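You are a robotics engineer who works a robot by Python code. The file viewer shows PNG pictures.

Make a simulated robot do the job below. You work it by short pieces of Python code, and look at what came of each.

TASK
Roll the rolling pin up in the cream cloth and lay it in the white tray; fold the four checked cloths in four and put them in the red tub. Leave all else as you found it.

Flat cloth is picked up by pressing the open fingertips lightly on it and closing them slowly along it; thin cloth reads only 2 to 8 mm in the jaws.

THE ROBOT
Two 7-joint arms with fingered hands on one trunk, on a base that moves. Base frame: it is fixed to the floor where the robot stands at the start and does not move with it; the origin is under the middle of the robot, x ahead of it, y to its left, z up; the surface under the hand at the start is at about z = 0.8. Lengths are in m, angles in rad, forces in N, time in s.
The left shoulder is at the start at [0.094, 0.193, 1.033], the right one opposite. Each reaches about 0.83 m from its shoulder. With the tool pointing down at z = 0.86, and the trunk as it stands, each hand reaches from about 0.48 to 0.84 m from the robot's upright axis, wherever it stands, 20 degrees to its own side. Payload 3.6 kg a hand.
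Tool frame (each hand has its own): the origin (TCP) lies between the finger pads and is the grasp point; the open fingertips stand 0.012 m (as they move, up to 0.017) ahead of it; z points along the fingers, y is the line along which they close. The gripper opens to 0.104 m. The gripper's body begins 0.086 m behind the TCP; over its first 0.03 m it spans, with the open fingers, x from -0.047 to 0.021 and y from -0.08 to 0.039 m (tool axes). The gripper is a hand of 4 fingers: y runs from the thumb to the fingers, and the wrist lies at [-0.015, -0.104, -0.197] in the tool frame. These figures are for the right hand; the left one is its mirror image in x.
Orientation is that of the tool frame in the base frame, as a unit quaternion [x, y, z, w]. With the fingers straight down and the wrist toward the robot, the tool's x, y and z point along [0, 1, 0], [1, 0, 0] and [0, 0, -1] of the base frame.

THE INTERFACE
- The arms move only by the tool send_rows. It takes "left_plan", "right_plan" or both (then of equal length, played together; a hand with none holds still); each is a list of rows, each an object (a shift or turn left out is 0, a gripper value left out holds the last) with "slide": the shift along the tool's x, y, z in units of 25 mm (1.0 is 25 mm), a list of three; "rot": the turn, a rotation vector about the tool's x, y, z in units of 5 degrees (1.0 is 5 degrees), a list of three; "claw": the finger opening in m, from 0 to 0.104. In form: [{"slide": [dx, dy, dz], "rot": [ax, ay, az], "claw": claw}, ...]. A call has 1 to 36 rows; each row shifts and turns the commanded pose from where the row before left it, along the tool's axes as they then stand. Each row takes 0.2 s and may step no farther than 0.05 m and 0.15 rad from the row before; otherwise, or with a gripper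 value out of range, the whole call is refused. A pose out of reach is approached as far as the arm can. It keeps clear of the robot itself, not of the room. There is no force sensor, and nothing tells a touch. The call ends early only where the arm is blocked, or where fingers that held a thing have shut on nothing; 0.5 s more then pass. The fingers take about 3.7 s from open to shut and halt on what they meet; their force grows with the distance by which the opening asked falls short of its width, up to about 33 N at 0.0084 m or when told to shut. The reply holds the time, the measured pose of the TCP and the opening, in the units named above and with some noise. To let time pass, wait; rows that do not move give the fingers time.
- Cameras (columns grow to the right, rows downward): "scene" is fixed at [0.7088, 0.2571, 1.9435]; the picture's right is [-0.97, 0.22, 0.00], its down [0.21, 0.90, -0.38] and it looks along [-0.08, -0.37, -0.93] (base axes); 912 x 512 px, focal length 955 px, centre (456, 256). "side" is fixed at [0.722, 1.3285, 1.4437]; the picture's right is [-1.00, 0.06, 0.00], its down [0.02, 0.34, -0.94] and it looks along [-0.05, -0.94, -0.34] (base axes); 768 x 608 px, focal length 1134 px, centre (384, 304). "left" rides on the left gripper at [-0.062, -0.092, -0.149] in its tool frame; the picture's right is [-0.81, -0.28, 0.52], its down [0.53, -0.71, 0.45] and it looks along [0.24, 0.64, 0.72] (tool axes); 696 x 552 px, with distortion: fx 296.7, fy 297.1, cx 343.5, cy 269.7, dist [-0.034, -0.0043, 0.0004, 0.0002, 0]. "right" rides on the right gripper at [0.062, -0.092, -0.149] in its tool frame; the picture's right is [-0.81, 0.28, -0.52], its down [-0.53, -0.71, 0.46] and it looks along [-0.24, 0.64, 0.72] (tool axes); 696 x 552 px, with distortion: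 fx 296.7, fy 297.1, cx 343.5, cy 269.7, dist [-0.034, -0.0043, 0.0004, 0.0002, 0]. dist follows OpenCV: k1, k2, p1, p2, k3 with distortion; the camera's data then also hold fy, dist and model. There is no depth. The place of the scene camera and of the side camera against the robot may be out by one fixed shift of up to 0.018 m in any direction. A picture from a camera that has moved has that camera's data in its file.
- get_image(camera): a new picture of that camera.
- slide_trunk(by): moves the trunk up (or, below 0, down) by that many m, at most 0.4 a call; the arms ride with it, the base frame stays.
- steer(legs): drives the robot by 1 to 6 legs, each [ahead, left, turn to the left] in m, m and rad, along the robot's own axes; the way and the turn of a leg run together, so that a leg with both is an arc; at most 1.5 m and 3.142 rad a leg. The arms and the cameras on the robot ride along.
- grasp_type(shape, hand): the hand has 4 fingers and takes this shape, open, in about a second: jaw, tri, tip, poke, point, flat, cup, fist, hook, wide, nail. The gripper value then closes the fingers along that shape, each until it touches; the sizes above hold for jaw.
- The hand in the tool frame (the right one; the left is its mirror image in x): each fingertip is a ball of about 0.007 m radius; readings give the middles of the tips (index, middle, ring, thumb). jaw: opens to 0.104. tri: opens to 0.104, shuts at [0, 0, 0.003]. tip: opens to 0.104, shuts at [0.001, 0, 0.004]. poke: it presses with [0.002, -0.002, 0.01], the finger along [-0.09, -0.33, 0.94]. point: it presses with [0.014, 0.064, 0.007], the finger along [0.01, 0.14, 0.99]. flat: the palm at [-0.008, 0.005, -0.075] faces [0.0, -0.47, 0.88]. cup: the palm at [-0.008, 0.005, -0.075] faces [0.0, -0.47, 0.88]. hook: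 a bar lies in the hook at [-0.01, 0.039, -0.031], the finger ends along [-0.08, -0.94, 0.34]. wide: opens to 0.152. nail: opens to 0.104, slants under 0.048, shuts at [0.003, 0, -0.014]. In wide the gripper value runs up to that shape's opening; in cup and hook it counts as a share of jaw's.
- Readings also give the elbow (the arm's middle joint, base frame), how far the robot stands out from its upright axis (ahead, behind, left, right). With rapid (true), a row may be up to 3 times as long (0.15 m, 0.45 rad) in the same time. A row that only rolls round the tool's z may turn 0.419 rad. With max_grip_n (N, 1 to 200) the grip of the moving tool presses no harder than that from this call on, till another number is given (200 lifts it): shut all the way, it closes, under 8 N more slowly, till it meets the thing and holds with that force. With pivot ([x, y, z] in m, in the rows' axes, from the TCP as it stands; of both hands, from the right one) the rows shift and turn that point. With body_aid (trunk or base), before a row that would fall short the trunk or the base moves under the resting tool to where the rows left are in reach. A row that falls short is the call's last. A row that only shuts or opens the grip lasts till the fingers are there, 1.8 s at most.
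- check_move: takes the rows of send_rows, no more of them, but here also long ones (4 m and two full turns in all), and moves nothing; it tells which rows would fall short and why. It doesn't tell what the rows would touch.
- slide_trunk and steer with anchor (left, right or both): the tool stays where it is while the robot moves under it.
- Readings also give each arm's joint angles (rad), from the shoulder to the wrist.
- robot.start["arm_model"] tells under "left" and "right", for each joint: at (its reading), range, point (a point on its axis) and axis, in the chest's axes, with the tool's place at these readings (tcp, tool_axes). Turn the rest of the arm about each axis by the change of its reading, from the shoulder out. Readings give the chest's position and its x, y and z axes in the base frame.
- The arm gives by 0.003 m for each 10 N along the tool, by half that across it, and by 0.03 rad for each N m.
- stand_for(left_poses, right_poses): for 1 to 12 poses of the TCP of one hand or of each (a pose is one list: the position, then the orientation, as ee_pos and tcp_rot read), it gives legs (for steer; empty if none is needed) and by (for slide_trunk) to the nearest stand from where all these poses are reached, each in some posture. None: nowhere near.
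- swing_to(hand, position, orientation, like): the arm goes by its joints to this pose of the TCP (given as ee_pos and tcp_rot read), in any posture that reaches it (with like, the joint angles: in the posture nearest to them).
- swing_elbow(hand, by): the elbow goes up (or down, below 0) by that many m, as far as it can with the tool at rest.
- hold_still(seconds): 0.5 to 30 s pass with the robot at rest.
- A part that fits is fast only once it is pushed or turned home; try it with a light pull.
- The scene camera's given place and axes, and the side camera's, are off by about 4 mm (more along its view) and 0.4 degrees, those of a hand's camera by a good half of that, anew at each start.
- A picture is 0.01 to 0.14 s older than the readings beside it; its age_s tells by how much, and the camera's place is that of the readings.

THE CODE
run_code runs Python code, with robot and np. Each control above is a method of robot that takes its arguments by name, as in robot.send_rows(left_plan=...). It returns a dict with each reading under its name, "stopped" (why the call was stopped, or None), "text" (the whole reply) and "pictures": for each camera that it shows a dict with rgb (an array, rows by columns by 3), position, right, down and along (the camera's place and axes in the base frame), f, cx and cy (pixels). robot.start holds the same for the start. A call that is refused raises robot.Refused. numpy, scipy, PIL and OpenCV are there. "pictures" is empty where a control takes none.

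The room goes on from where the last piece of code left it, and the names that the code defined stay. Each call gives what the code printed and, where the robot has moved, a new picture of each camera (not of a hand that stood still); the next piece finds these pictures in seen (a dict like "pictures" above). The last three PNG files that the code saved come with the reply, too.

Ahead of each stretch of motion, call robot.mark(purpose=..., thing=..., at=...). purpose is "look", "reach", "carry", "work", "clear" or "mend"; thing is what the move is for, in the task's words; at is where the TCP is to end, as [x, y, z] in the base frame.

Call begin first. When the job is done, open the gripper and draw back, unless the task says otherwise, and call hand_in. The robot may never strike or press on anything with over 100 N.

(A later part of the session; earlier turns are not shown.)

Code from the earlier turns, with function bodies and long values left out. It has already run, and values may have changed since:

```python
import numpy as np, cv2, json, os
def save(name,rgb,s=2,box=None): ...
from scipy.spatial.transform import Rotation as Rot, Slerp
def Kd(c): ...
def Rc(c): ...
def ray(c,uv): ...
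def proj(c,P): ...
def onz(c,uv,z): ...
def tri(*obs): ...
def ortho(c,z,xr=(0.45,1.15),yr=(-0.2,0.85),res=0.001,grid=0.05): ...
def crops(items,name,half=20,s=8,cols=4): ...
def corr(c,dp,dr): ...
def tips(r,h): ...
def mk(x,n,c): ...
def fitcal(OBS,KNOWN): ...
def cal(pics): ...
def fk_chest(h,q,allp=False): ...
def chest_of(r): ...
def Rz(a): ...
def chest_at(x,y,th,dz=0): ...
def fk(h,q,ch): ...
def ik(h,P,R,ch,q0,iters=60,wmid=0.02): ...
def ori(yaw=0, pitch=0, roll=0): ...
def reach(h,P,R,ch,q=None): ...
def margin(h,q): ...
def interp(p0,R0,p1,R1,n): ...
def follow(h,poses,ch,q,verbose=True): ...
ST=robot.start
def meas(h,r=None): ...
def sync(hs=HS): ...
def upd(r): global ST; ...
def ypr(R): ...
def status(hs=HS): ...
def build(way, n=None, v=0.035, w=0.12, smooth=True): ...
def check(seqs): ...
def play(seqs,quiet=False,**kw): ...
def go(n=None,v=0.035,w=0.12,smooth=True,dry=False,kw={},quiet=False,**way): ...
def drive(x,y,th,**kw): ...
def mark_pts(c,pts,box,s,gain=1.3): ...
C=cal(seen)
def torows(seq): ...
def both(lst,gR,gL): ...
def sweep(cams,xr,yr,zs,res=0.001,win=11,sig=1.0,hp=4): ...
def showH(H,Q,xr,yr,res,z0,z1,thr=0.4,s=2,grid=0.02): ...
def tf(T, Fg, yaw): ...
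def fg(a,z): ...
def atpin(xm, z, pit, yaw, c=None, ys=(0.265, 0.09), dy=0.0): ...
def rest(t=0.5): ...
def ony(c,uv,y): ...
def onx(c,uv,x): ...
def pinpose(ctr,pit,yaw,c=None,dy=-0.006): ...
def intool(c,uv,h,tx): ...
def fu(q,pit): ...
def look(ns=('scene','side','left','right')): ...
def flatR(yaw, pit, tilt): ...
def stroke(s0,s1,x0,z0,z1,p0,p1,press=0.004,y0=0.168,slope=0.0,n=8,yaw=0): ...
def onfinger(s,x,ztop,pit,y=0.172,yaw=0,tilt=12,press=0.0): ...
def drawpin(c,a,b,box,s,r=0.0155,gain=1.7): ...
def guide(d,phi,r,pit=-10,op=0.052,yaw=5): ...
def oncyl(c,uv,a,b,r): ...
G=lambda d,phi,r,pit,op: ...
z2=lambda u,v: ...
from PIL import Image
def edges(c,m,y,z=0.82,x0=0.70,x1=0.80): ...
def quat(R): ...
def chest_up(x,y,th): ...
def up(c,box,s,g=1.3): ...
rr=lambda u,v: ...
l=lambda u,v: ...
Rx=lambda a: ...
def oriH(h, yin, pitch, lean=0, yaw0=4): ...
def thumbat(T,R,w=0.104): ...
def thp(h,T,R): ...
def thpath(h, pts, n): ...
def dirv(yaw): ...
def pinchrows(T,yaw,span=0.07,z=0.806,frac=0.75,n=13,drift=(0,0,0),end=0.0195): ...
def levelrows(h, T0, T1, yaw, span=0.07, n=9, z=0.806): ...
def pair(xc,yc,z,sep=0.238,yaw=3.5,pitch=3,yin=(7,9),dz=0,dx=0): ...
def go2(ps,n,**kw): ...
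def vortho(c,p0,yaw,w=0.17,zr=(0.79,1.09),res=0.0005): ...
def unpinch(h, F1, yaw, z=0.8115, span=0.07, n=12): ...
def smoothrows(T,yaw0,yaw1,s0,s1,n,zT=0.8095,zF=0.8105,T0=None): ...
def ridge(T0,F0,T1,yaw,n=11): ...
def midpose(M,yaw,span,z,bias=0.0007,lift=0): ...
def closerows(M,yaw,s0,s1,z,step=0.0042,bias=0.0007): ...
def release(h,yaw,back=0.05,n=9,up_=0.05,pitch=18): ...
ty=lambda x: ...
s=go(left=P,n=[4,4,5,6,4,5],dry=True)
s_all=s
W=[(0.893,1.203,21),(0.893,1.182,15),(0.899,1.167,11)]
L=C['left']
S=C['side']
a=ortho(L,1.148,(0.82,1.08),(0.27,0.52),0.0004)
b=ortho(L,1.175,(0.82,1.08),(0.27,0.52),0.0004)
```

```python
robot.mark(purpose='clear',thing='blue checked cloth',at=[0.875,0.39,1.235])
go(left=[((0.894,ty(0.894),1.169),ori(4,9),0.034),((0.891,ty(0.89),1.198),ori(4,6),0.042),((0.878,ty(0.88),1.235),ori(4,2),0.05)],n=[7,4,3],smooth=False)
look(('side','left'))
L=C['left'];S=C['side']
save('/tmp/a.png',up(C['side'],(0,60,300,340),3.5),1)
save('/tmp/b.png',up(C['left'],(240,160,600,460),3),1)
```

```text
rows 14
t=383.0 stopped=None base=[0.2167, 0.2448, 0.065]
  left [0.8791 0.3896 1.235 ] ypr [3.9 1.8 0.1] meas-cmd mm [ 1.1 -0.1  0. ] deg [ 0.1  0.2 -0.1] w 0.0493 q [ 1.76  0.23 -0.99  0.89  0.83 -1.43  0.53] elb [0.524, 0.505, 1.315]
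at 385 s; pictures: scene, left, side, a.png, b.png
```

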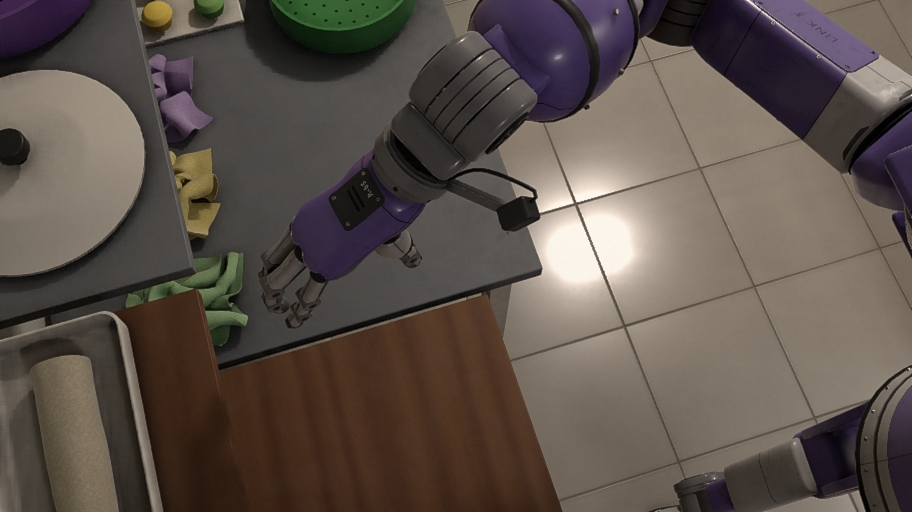

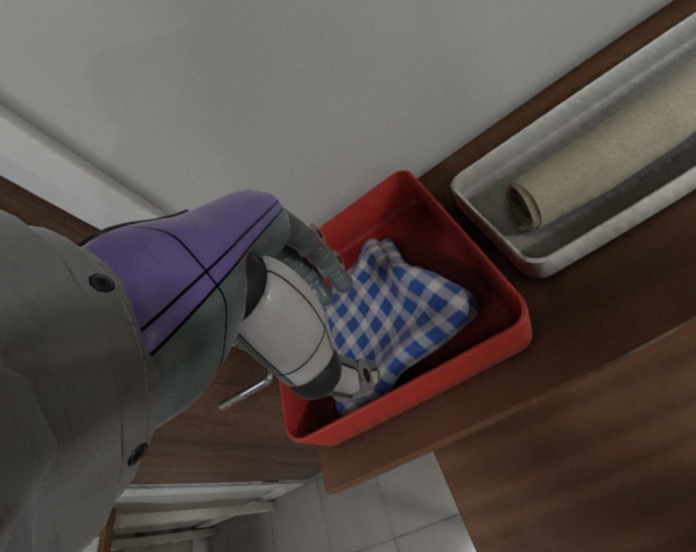

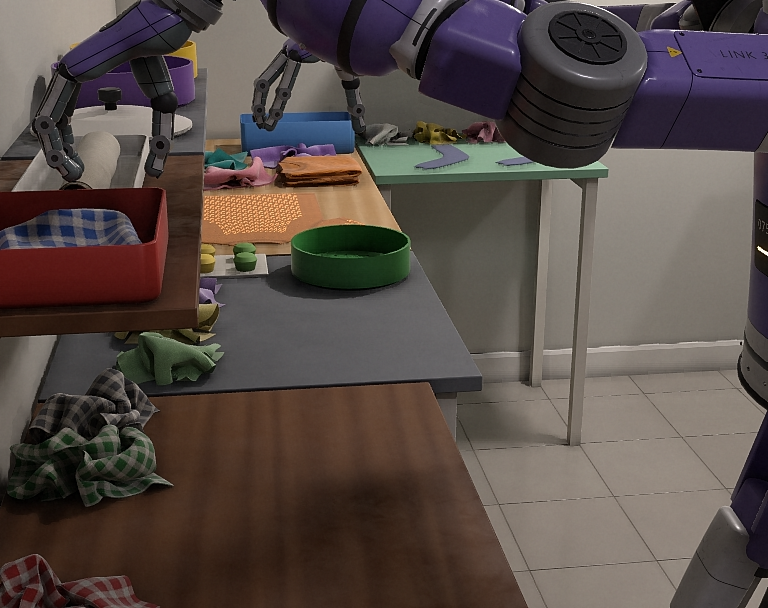

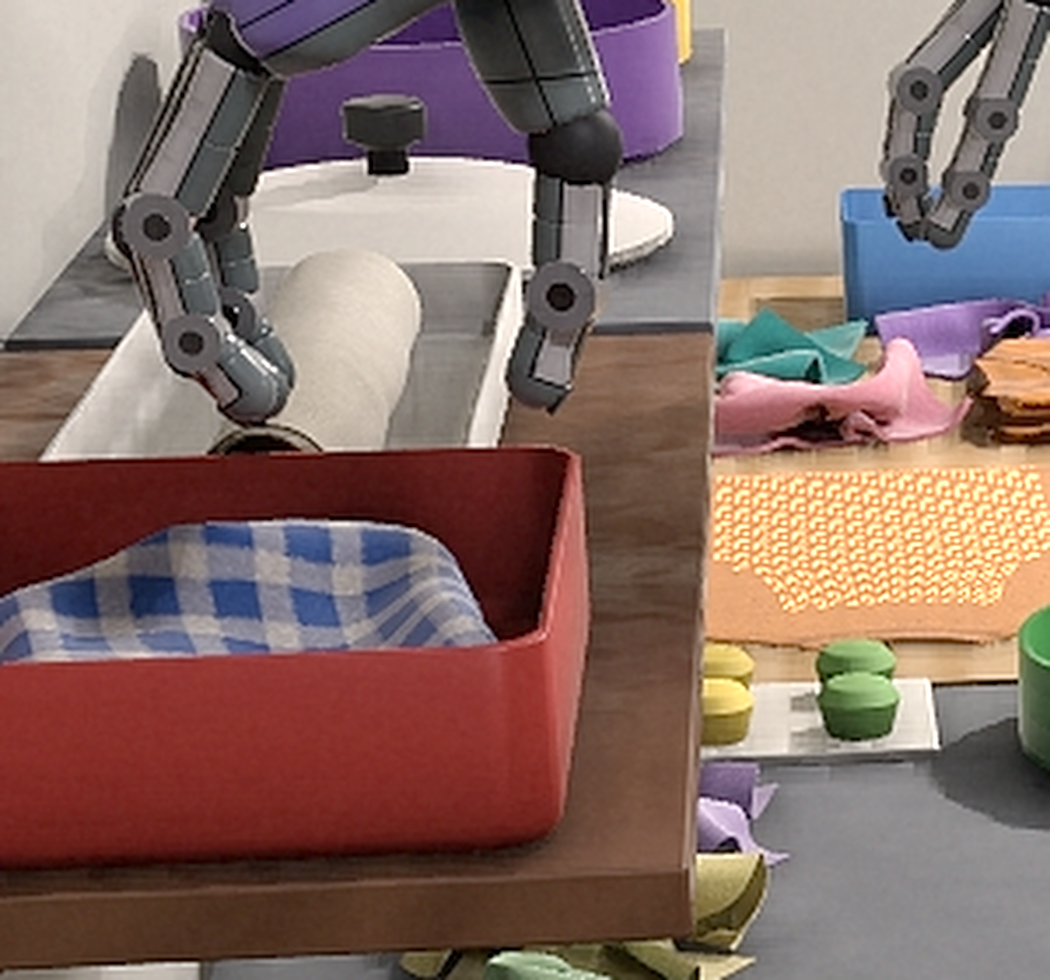

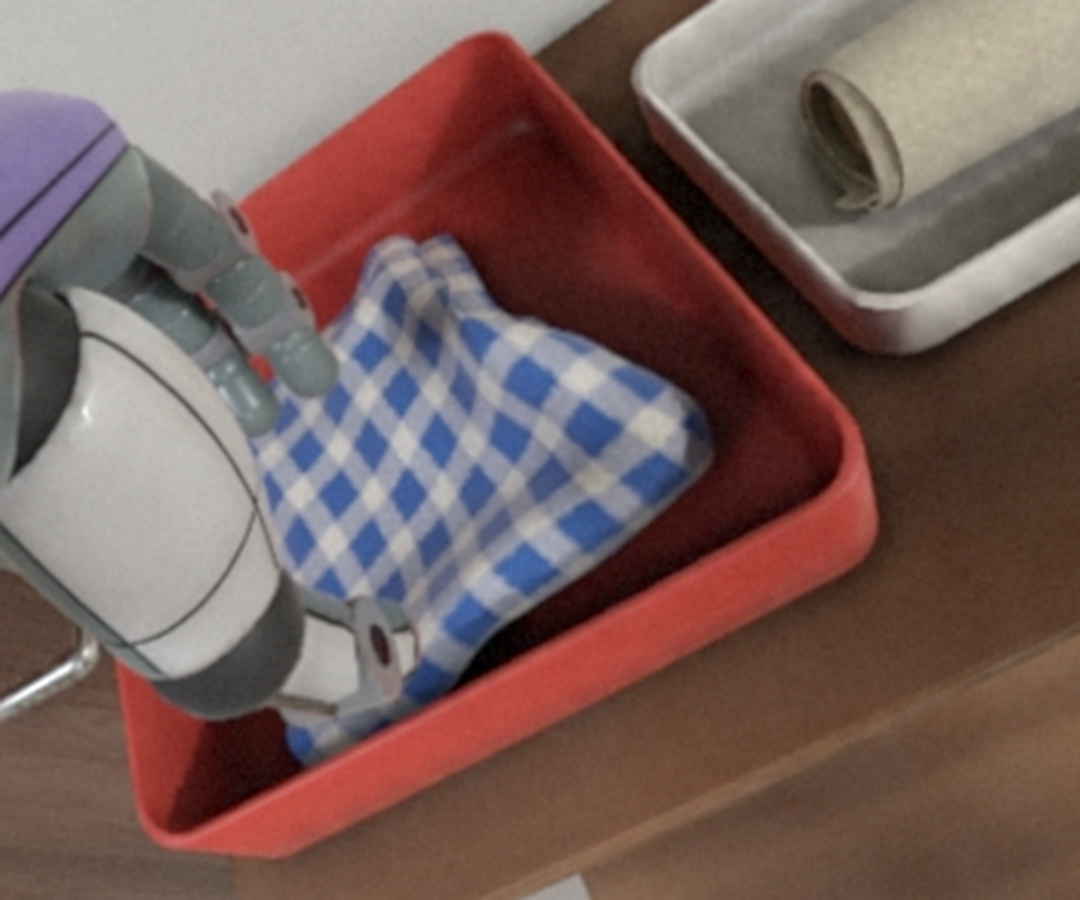

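```python
a=ortho(L,1.152,(0.82,1.08),(0.27,0.52),0.0004);b=ortho(L,1.175,(0.82,1.08),(0.27,0.52),0.0004)
Image.fromarray(np.clip(np.hstack([a,b])*1.5,0,255).astype(np.uint8)).save('/tmp/a.png')
save('/tmp/b.png',up(L,(320,220,500,420),5.5,1.5),1)
save('/tmp/c.png',up(S,(0,180,180,270),6,1.5),1)
print(L['position'])
```

```text
[0.7854 0.3213 1.3808]
at 385 s; pictures: a.png, b.png, c.png
```

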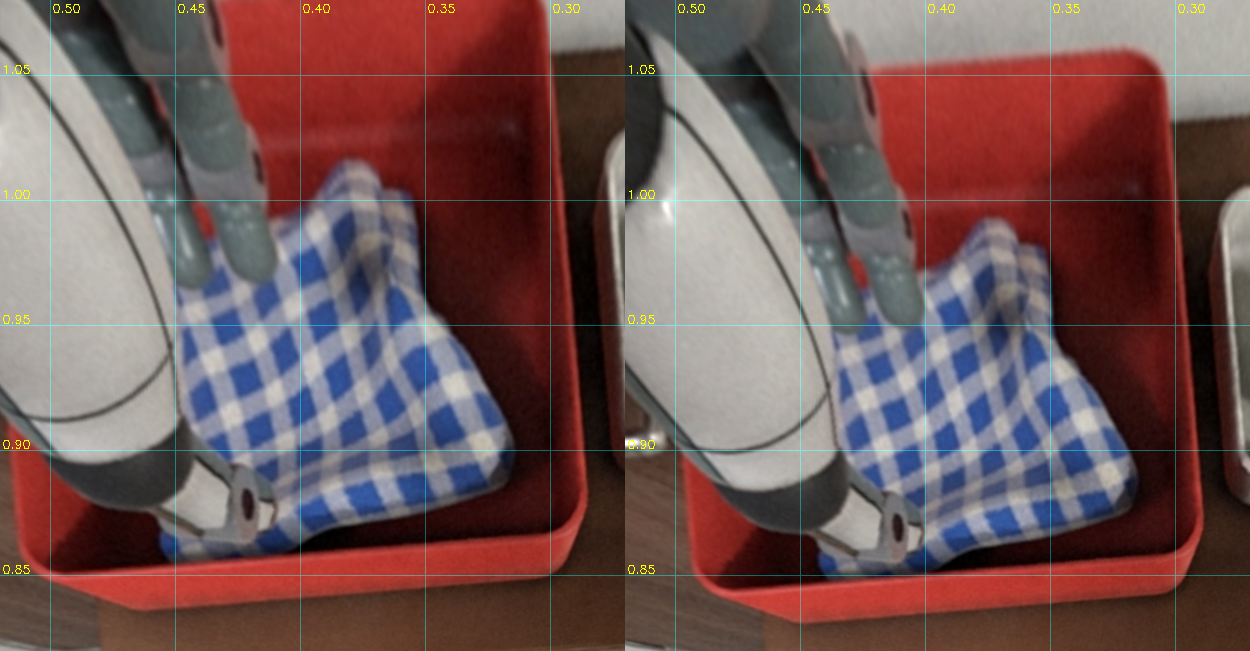

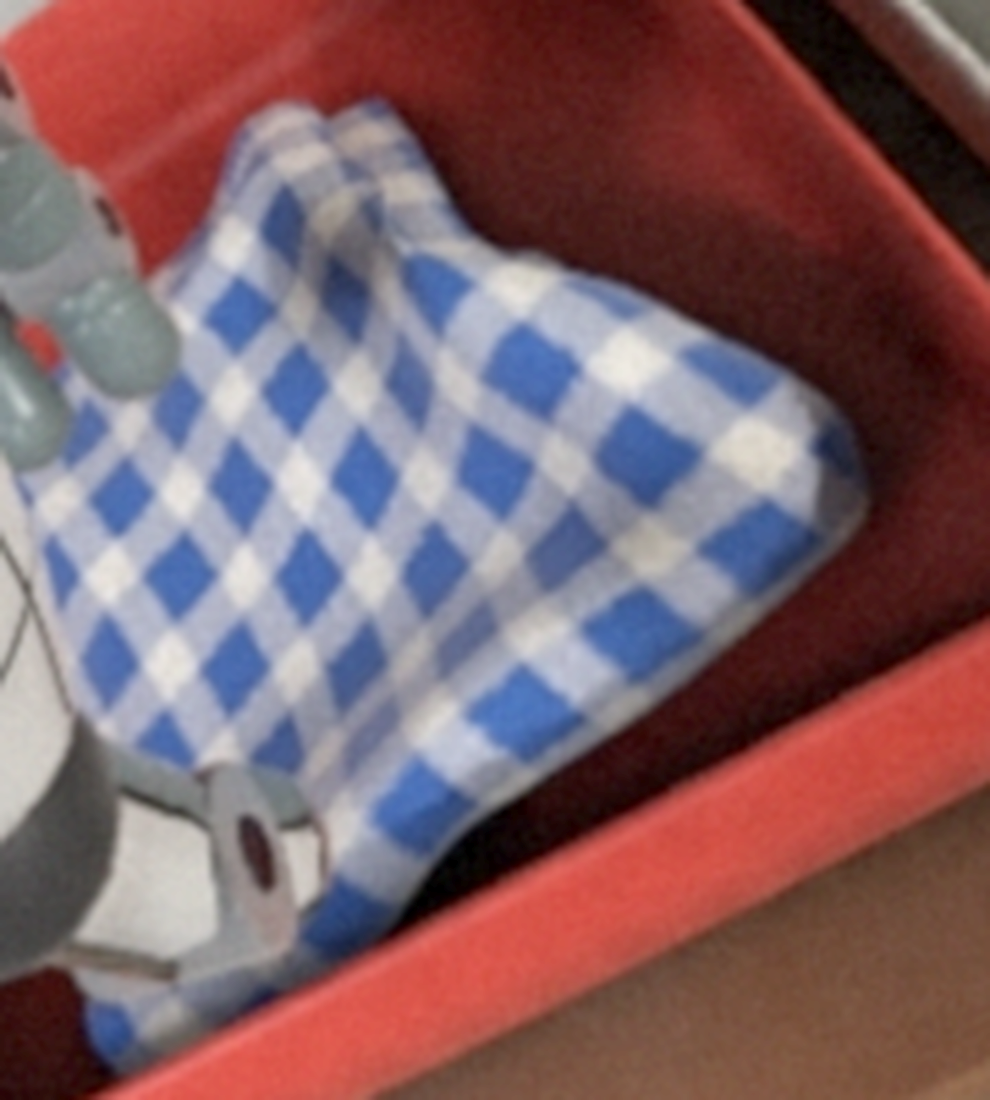

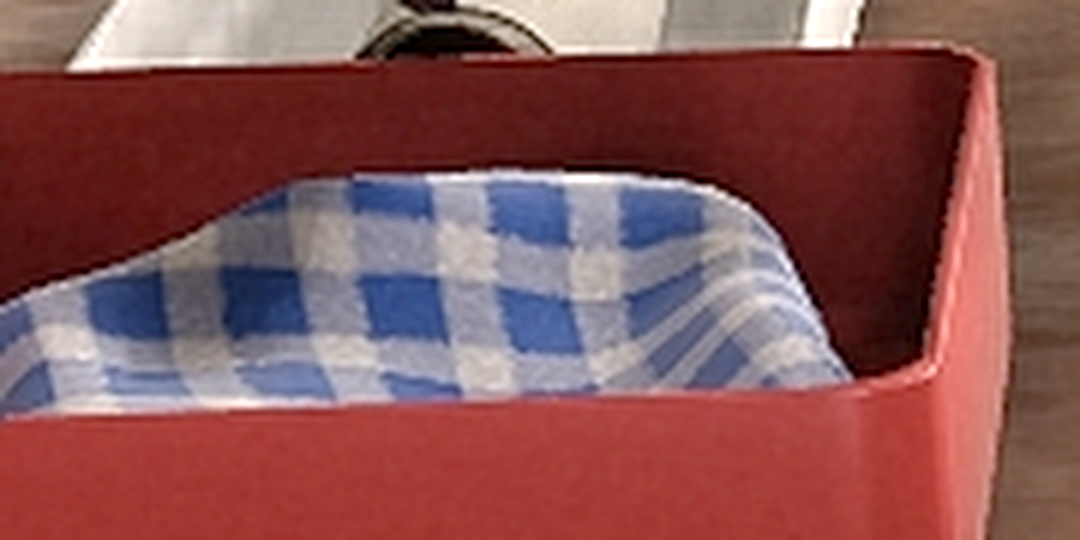

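```python
Cb1={k:dict(v) for k,v in C.items()}
robot.mark(purpose='clear',thing='blue checked cloth',at=[0.85,0.485,1.265])
go(left=[((0.868,0.425,1.255),ori(2,2),0.07),((0.85,0.485,1.265),ori(-4,2),0.104)],n=[3,4],kw=dict(max_grip_n=200))
look(('side','left'))
L=C['left'];S=C['side']
a=ortho(L,1.152,(0.82,1.08),(0.27,0.52),0.0004);b=ortho(L,1.175,(0.82,1.08),(0.27,0.52),0.0004)
Image.fromarray(np.clip(np.hstack([a,b])*1.5,0,255).astype(np.uint8)).save('/tmp/a.png')
uv=proj(L,np.array([[0.937,0.392,1.16]]))[0].astype(int)
save('/tmp/b.png',up(L,(uv[0]-110,uv[1]-110,uv[0]+110,uv[1]+110),4.5,1.5),1)
```

```text
rows 7
t=387.4 stopped=None base=[0.2167, 0.2448, 0.065]
  left [0.8508 0.4852 1.265 ] ypr [-4.   2.1  0.1] meas-cmd mm [0.8 0.2 0. ] deg [ 0.1 -0.1  0. ] w 0.0975 q [ 1.75  0.46 -0.88  1.04  0.96 -1.48  0.26] elb [0.5, 0.576, 1.313]
at 389 s; pictures: scene, left, side, a.png, b.png
```

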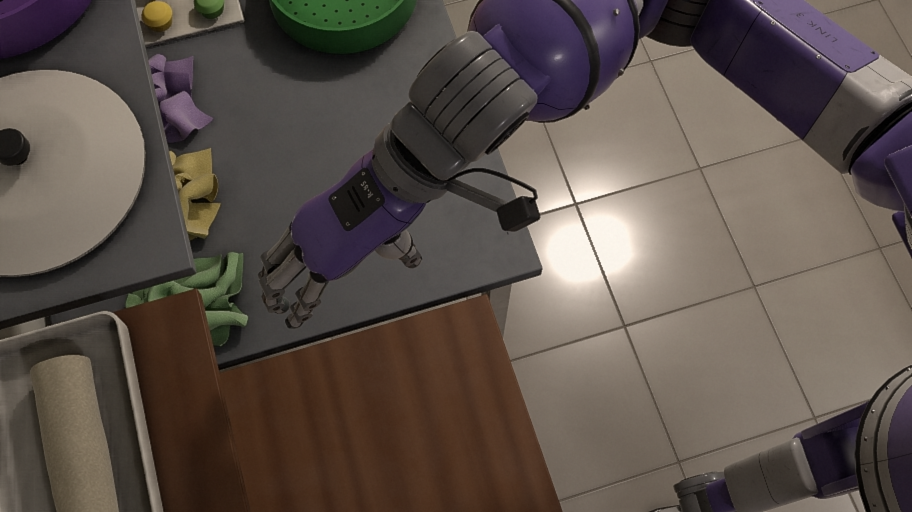

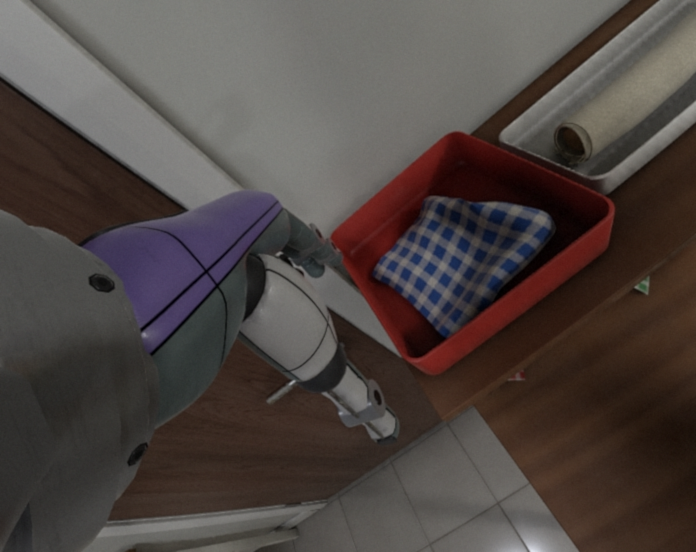

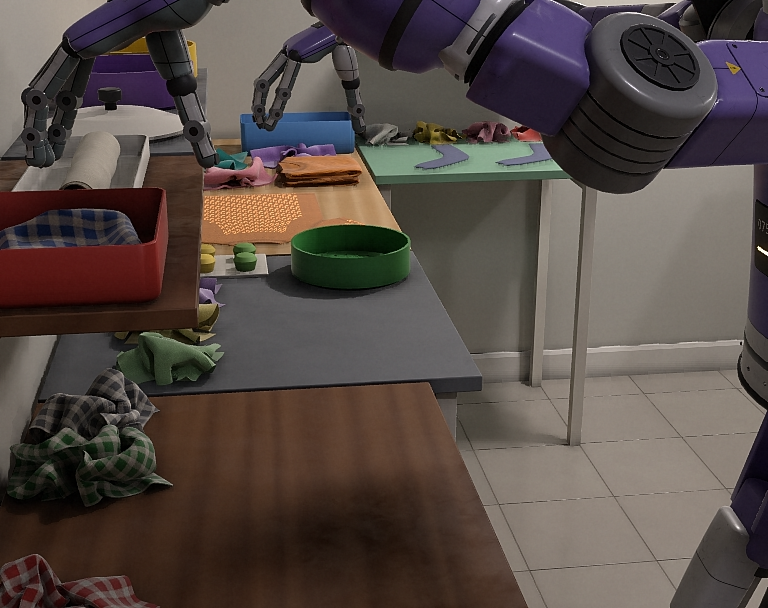

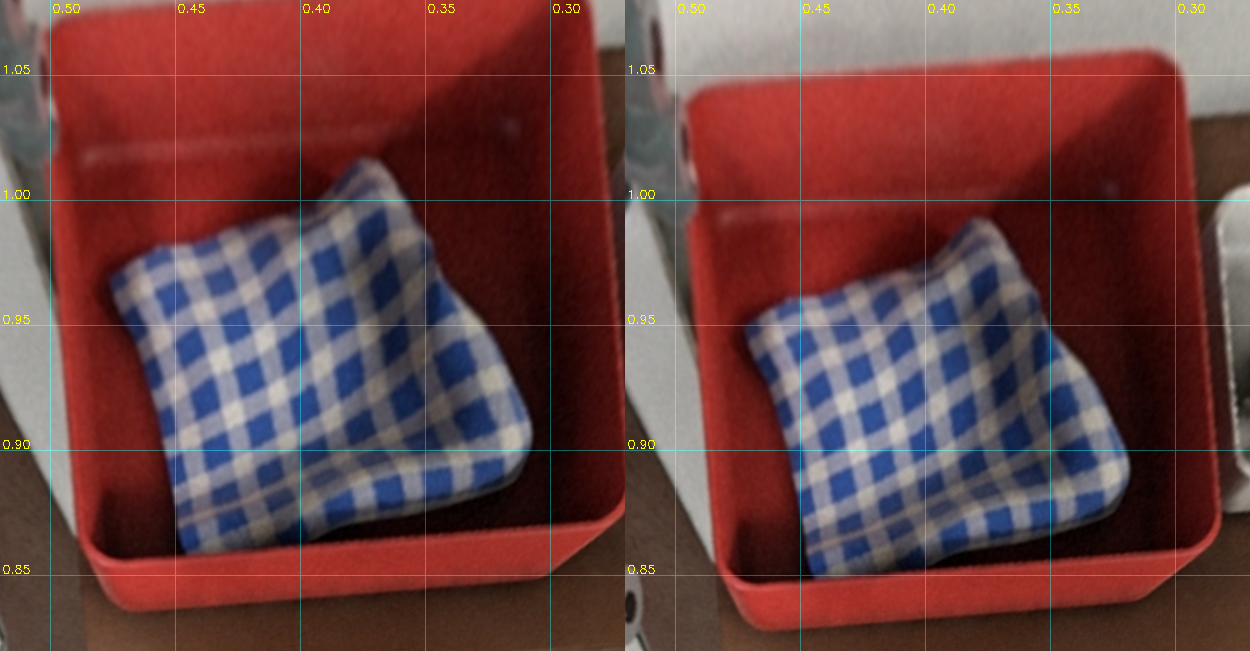

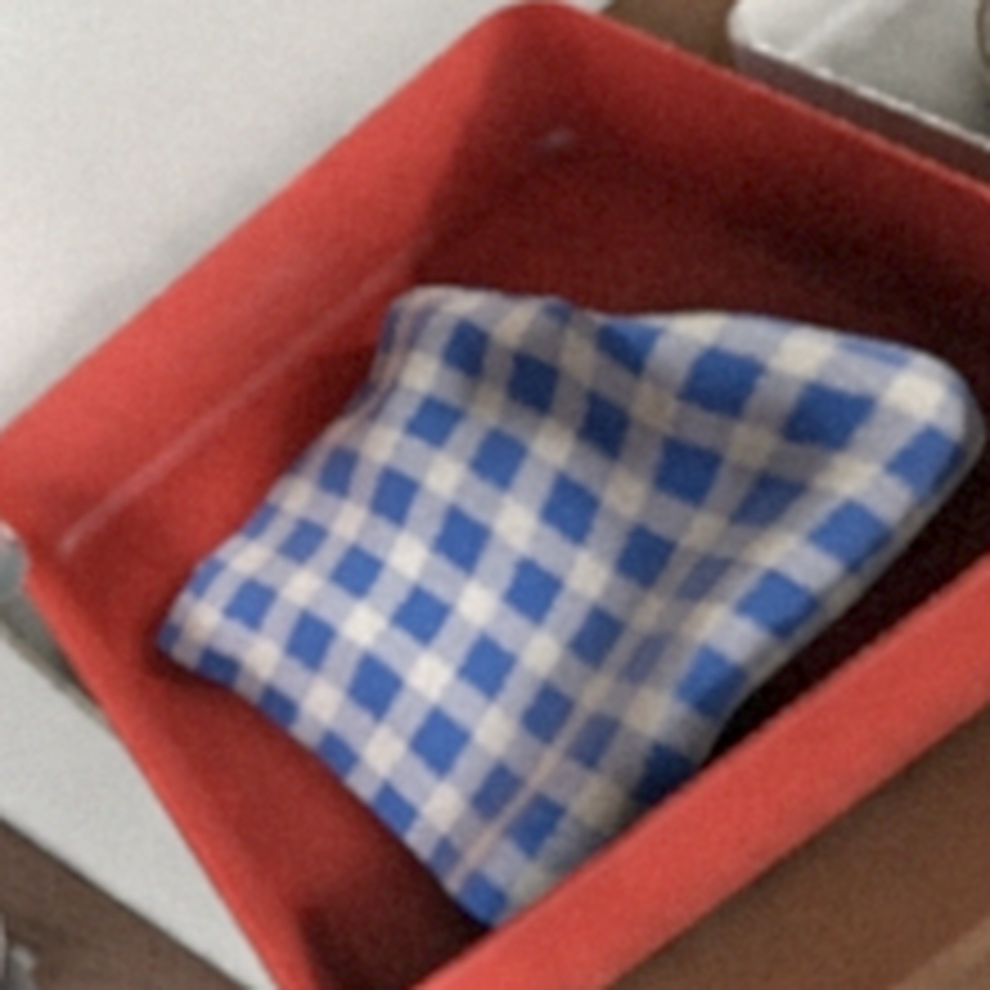

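```python
xr=(0.84,1.04);yr=(0.30,0.49)
Cb2={k:dict(v) for k,v in C.items()}
H,Q=sweep([Cb1['left'],Cb2['left']],xr,yr,np.arange(1.140,1.195,0.001),res=0.001,win=15,sig=1.0,hp=5)
im=showH(H,Q,xr,yr,0.001,1.14,1.19,0.5,4)
Image.fromarray(im).save('/tmp/a.png')
for x in np.arange(1.0,0.85,-0.015):
    print('%.3f'%x,' '.join('%3d'%(1000*(H[int((xr[1]-x)*1000),int((yr[1]-y)*1000)]-1.145)) if Q[int((xr[1]-x)*1000),int((yr[1]-y)*1000)]>0.6 else '  .' for y in np.arange(0.47,0.31,-0.01)))
```

```text
1.000   .   .   .   .   .   .   3  12  28  20  18   4   5   .  46   .
0.985   .   .   .   .   .   .   .  18  19  25  24   .   .   .   .   .
0.970   .   .   .   .   .   .   .  19  24  27  30   .   .  20   .   .
0.955   .   .   .   9  12  14  16  20  21  24  28   .   .   .   .   .
0.940  34   .   .  12  13  12  13  17  19  21  25  34  33  34  33   .
0.925   .   .   .   7  10   9   9  11  14  17  22  28  36  35  33  30
0.910   .   .   .   .   7   7   7   8  10  12  16  23  28  34  30  29
0.895   .   .   .   .   .   6   9  10  12  14  17  20  26  29  30  27
0.880   .   .   .   .   .   .   .  17  22  25  27  27  26  25  26  28
0.865   .   .  20   .   .   .   .  25  22  26  26  27  28  30  32  32
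0.850  38  38  39  22  25  34  -5  46  49  41  43  46  47  47  48   0
at 389 s; pictures: a.png
```

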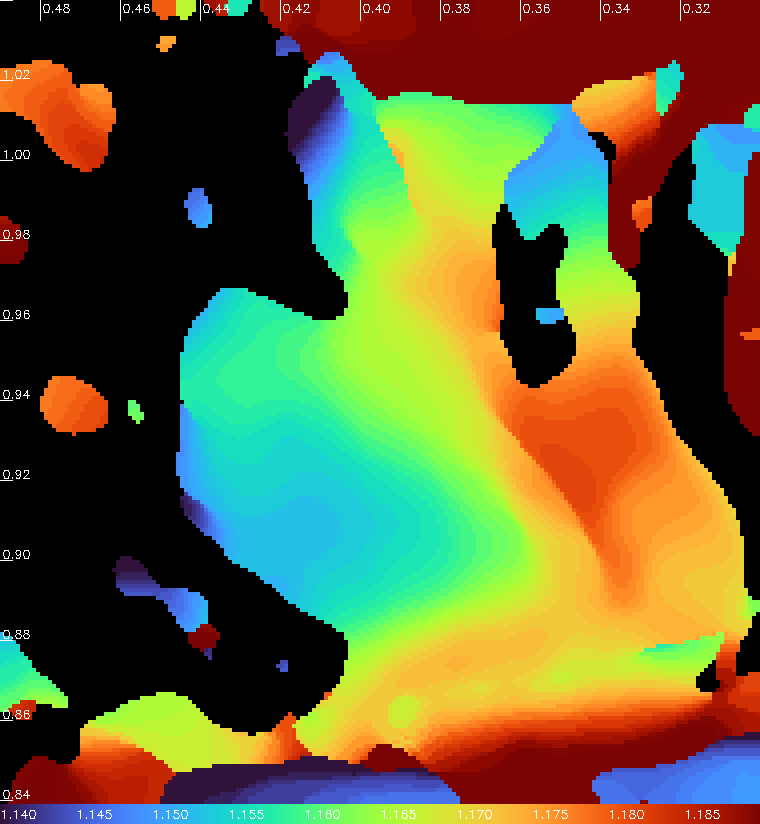

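```python
def camat(h,p,R,ref=None):
    ref=ref or C[h]; p0,R0=meas(h) if False else (np.array(ST[h+'_ee_pos']),Rot.from_quat(ST[h+'_tcp_rot']).as_matrix())
    c=dict(ref);M=R@R0.T
    c['position']=np.array(p)+M@(np.array(ref['position'])-p0)
    for k in ('right','down','along'): c[k]=M@np.array(ref[k])
    return c
c=camat('left',[0.9214,0.3928,1.2214],ori(4,29.9))
for uv in [(421,351),(440,349),(457,348),(456,333),(402,343),(395,362)]:
    print(uv,[np.round(onz(c,uv,z),3) for z in (1.147,1.16,1.18)])
```

```text
(421, 351) [array([0.96 , 0.376, 1.147]), array([0.944, 0.372, 1.16 ]), array([0.92 , 0.365, 1.18 ])]
(440, 349) [array([0.953, 0.361, 1.147]), array([0.938, 0.358, 1.16 ]), array([0.914, 0.353, 1.18 ])]
(457, 348) [array([0.946, 0.349, 1.147]), array([0.931, 0.347, 1.16 ]), array([0.909, 0.343, 1.18 ])]
(456, 333) [array([0.961, 0.346, 1.147]), array([0.945, 0.344, 1.16 ]), array([0.921, 0.341, 1.18 ])]
(402, 343) [array([0.98 , 0.392, 1.147]), array([0.962, 0.386, 1.16 ]), array([0.936, 0.377, 1.18 ])]
(395, 362) [array([0.961, 0.4  , 1.147]), array([0.946, 0.394, 1.16 ]), array([0.921, 0.384, 1.18 ])]
at 389 s; pictures: none, as the robot has not moved
```

```python
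robot.mark(purpose='mend',thing='blue checked cloth',at=[0.91,0.408,1.163])
go(left=[((0.885,0.44,1.245),ori(2,6),0.066),((0.909,0.408,1.20),ori(8,3),0.03),((0.91,0.407,1.170),ori(8,2),0.016)],n=[7,7,4])
print(tips(ST,'left').round(4))
look(('side','left'))
save('/tmp/a.png',up(C['side'],(0,160,200,300),5),1)
save('/tmp/b.png',up(C['left'],(220,150,560,450),3),1)
```

```text
rows 18
t=393.8 stopped=None base=[0.2167, 0.2448, 0.065]
  left [0.9111 0.4077 1.17  ] ypr [7.8 1.8 0. ] meas-cmd mm [1.1 0.7 0. ] deg [ 0.   0.2 -0.2] w 0.0176 q [ 1.7   0.15 -1.    0.67  0.76 -1.26  0.5 ] elb [0.528, 0.482, 1.296]
[[0.9241 0.4035 1.1677]
 [0.9248 0.4208 1.168 ]
 [0.9231 0.4363 1.1703]
 [0.9    0.406  1.1689]]
at 395 s; pictures: scene, left, side, a.png, b.png
```

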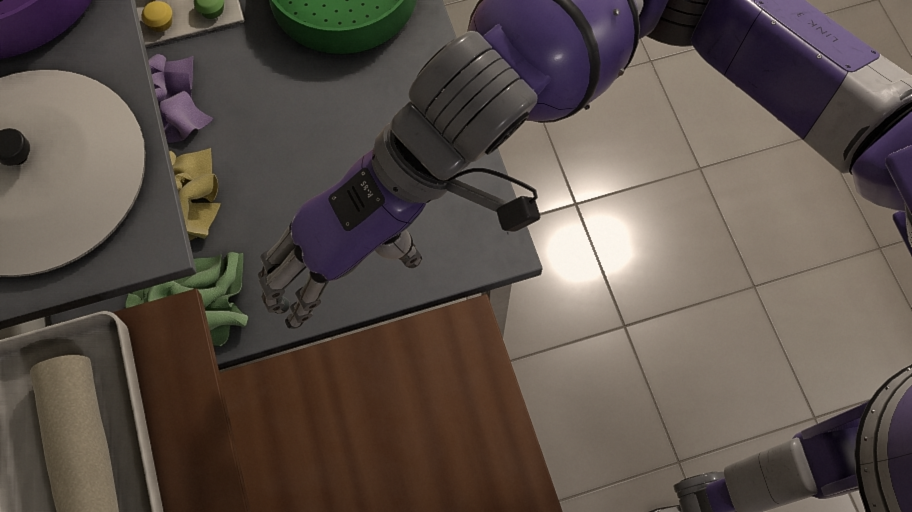

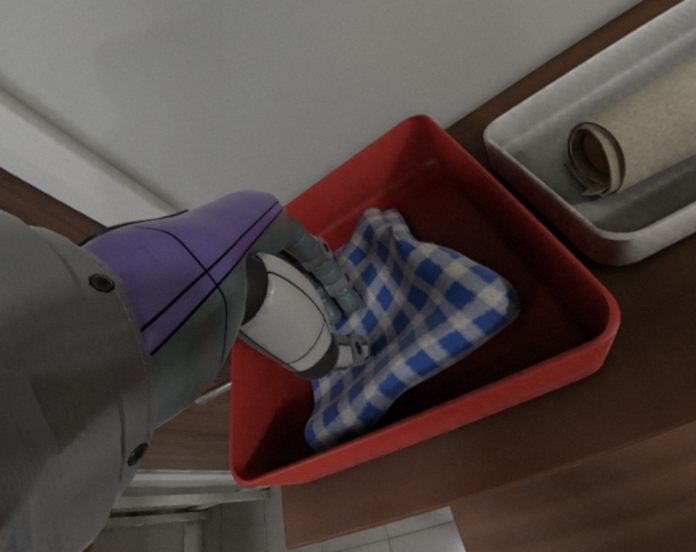

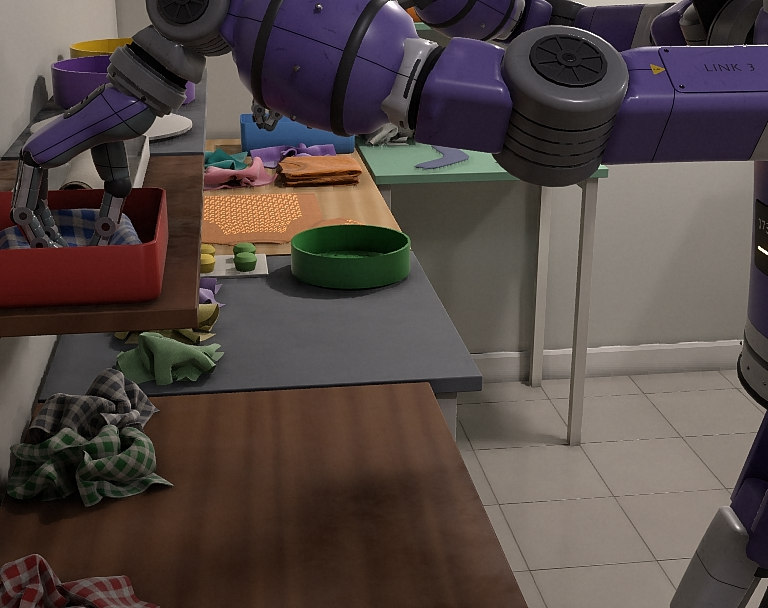

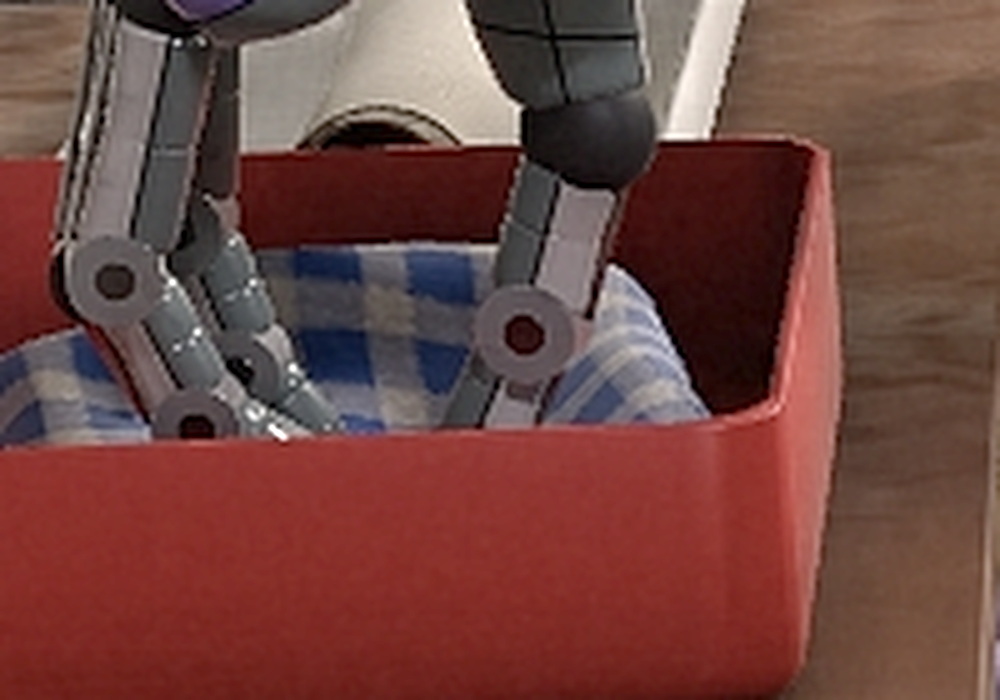

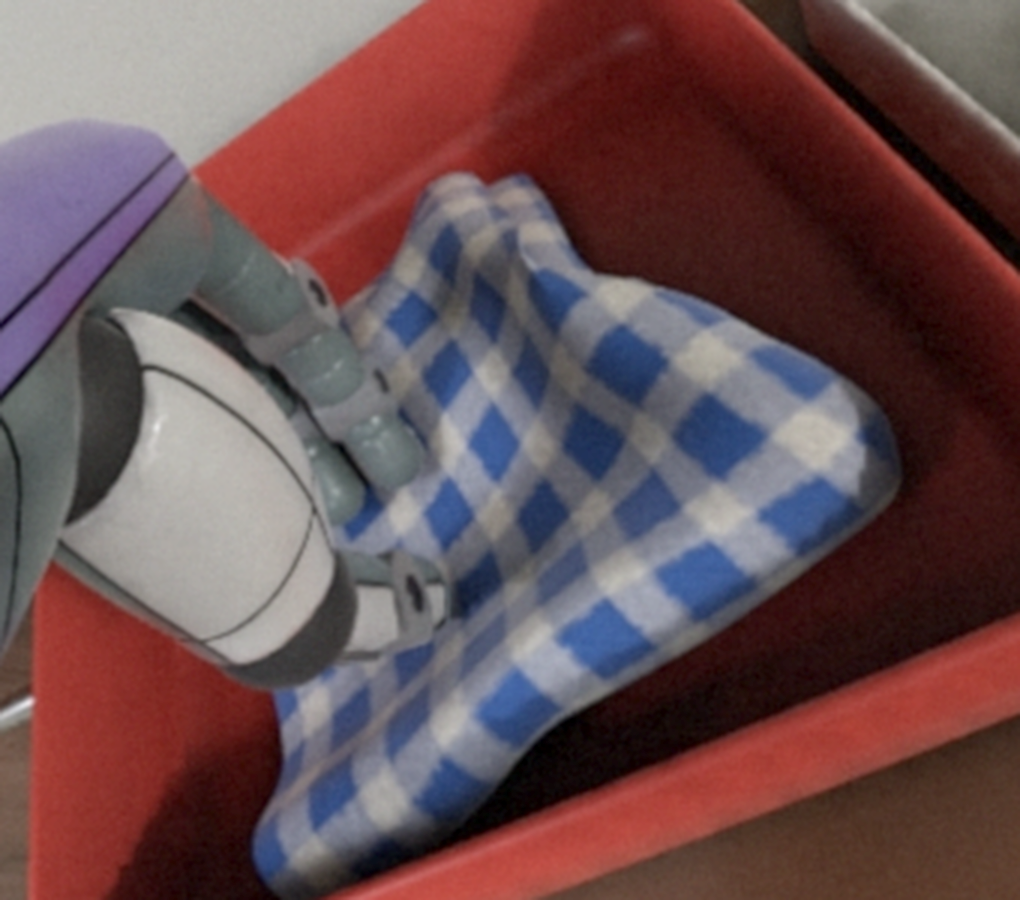

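```python
Cb3={k:dict(v) for k,v in C.items()}
s=go(left=[((0.91,0.407,1.1603),ori(8,5)),((0.938,0.404,1.1603),ori(8,7))],n=[3,6],smooth=False,dry=True)
play({'left':s['left'][:4]}); print(tips(ST,'left').round(4))
play({'left':s['left'][3:]}); print(tips(ST,'left').round(4))
look(('side','left'))
L=C['left']
save('/tmp/a.png',up(C['side'],(0,160,200,300),5),1)
save('/tmp/b.png',up(C['left'],(220,150,560,450),3),1)
Image.fromarray(np.clip(np.hstack([ortho(Cb3['left'],1.16,(0.82,1.08),(0.27,0.52),0.0004),ortho(L,1.16,(0.82,1.08),(0.27,0.52),0.0004)])*1.5,0,255).astype(np.uint8)).save('/tmp/c.png')
```

```text
rows 9 every row is in reach
left fingertips at the last pose, as now bent (base frame): [[0.955, 0.401, 1.159], [0.952, 0.418, 1.158], [0.951, 0.434, 1.163], [0.923, 0.403, 1.156]]
rows 3
t=398.7 stopped=None base=[0.2167, 0.2448, 0.065]
  left [0.911  0.4069 1.1614] ypr [ 7.8  4.8 -0.2] meas-cmd mm [ 1.  -0.1  1.1] deg [-0.3  0.2 -0.2] w 0.0161 q [ 1.64  0.21 -1.01  0.81  0.71 -1.24  0.58] elb [0.525, 0.499, 1.279]
[[0.9267 0.4028 1.1583]
 [0.9247 0.4197 1.1578]
 [0.923  0.4355 1.1624]
 [0.8954 0.4044 1.157 ]]
rows 6
t=400.7 stopped=None base=[0.2167, 0.2448, 0.065]
  left [0.9384 0.4045 1.1611] ypr [7.8 6.8 0. ] meas-cmd mm [0.4 0.5 0.8] deg [-0.   0.2 -0.2] w 0.0174 q [ 1.7   0.08 -1.    0.5   0.71 -1.09  0.47] elb [0.531, 0.459, 1.298]
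[[0.9542 0.4004 1.1585]
 [0.9523 0.4173 1.1581]
 [0.9503 0.4331 1.1628]
 [0.924  0.4025 1.1577]]
at 402 s; pictures: scene, left, side, a.png, b.png, c.png
```

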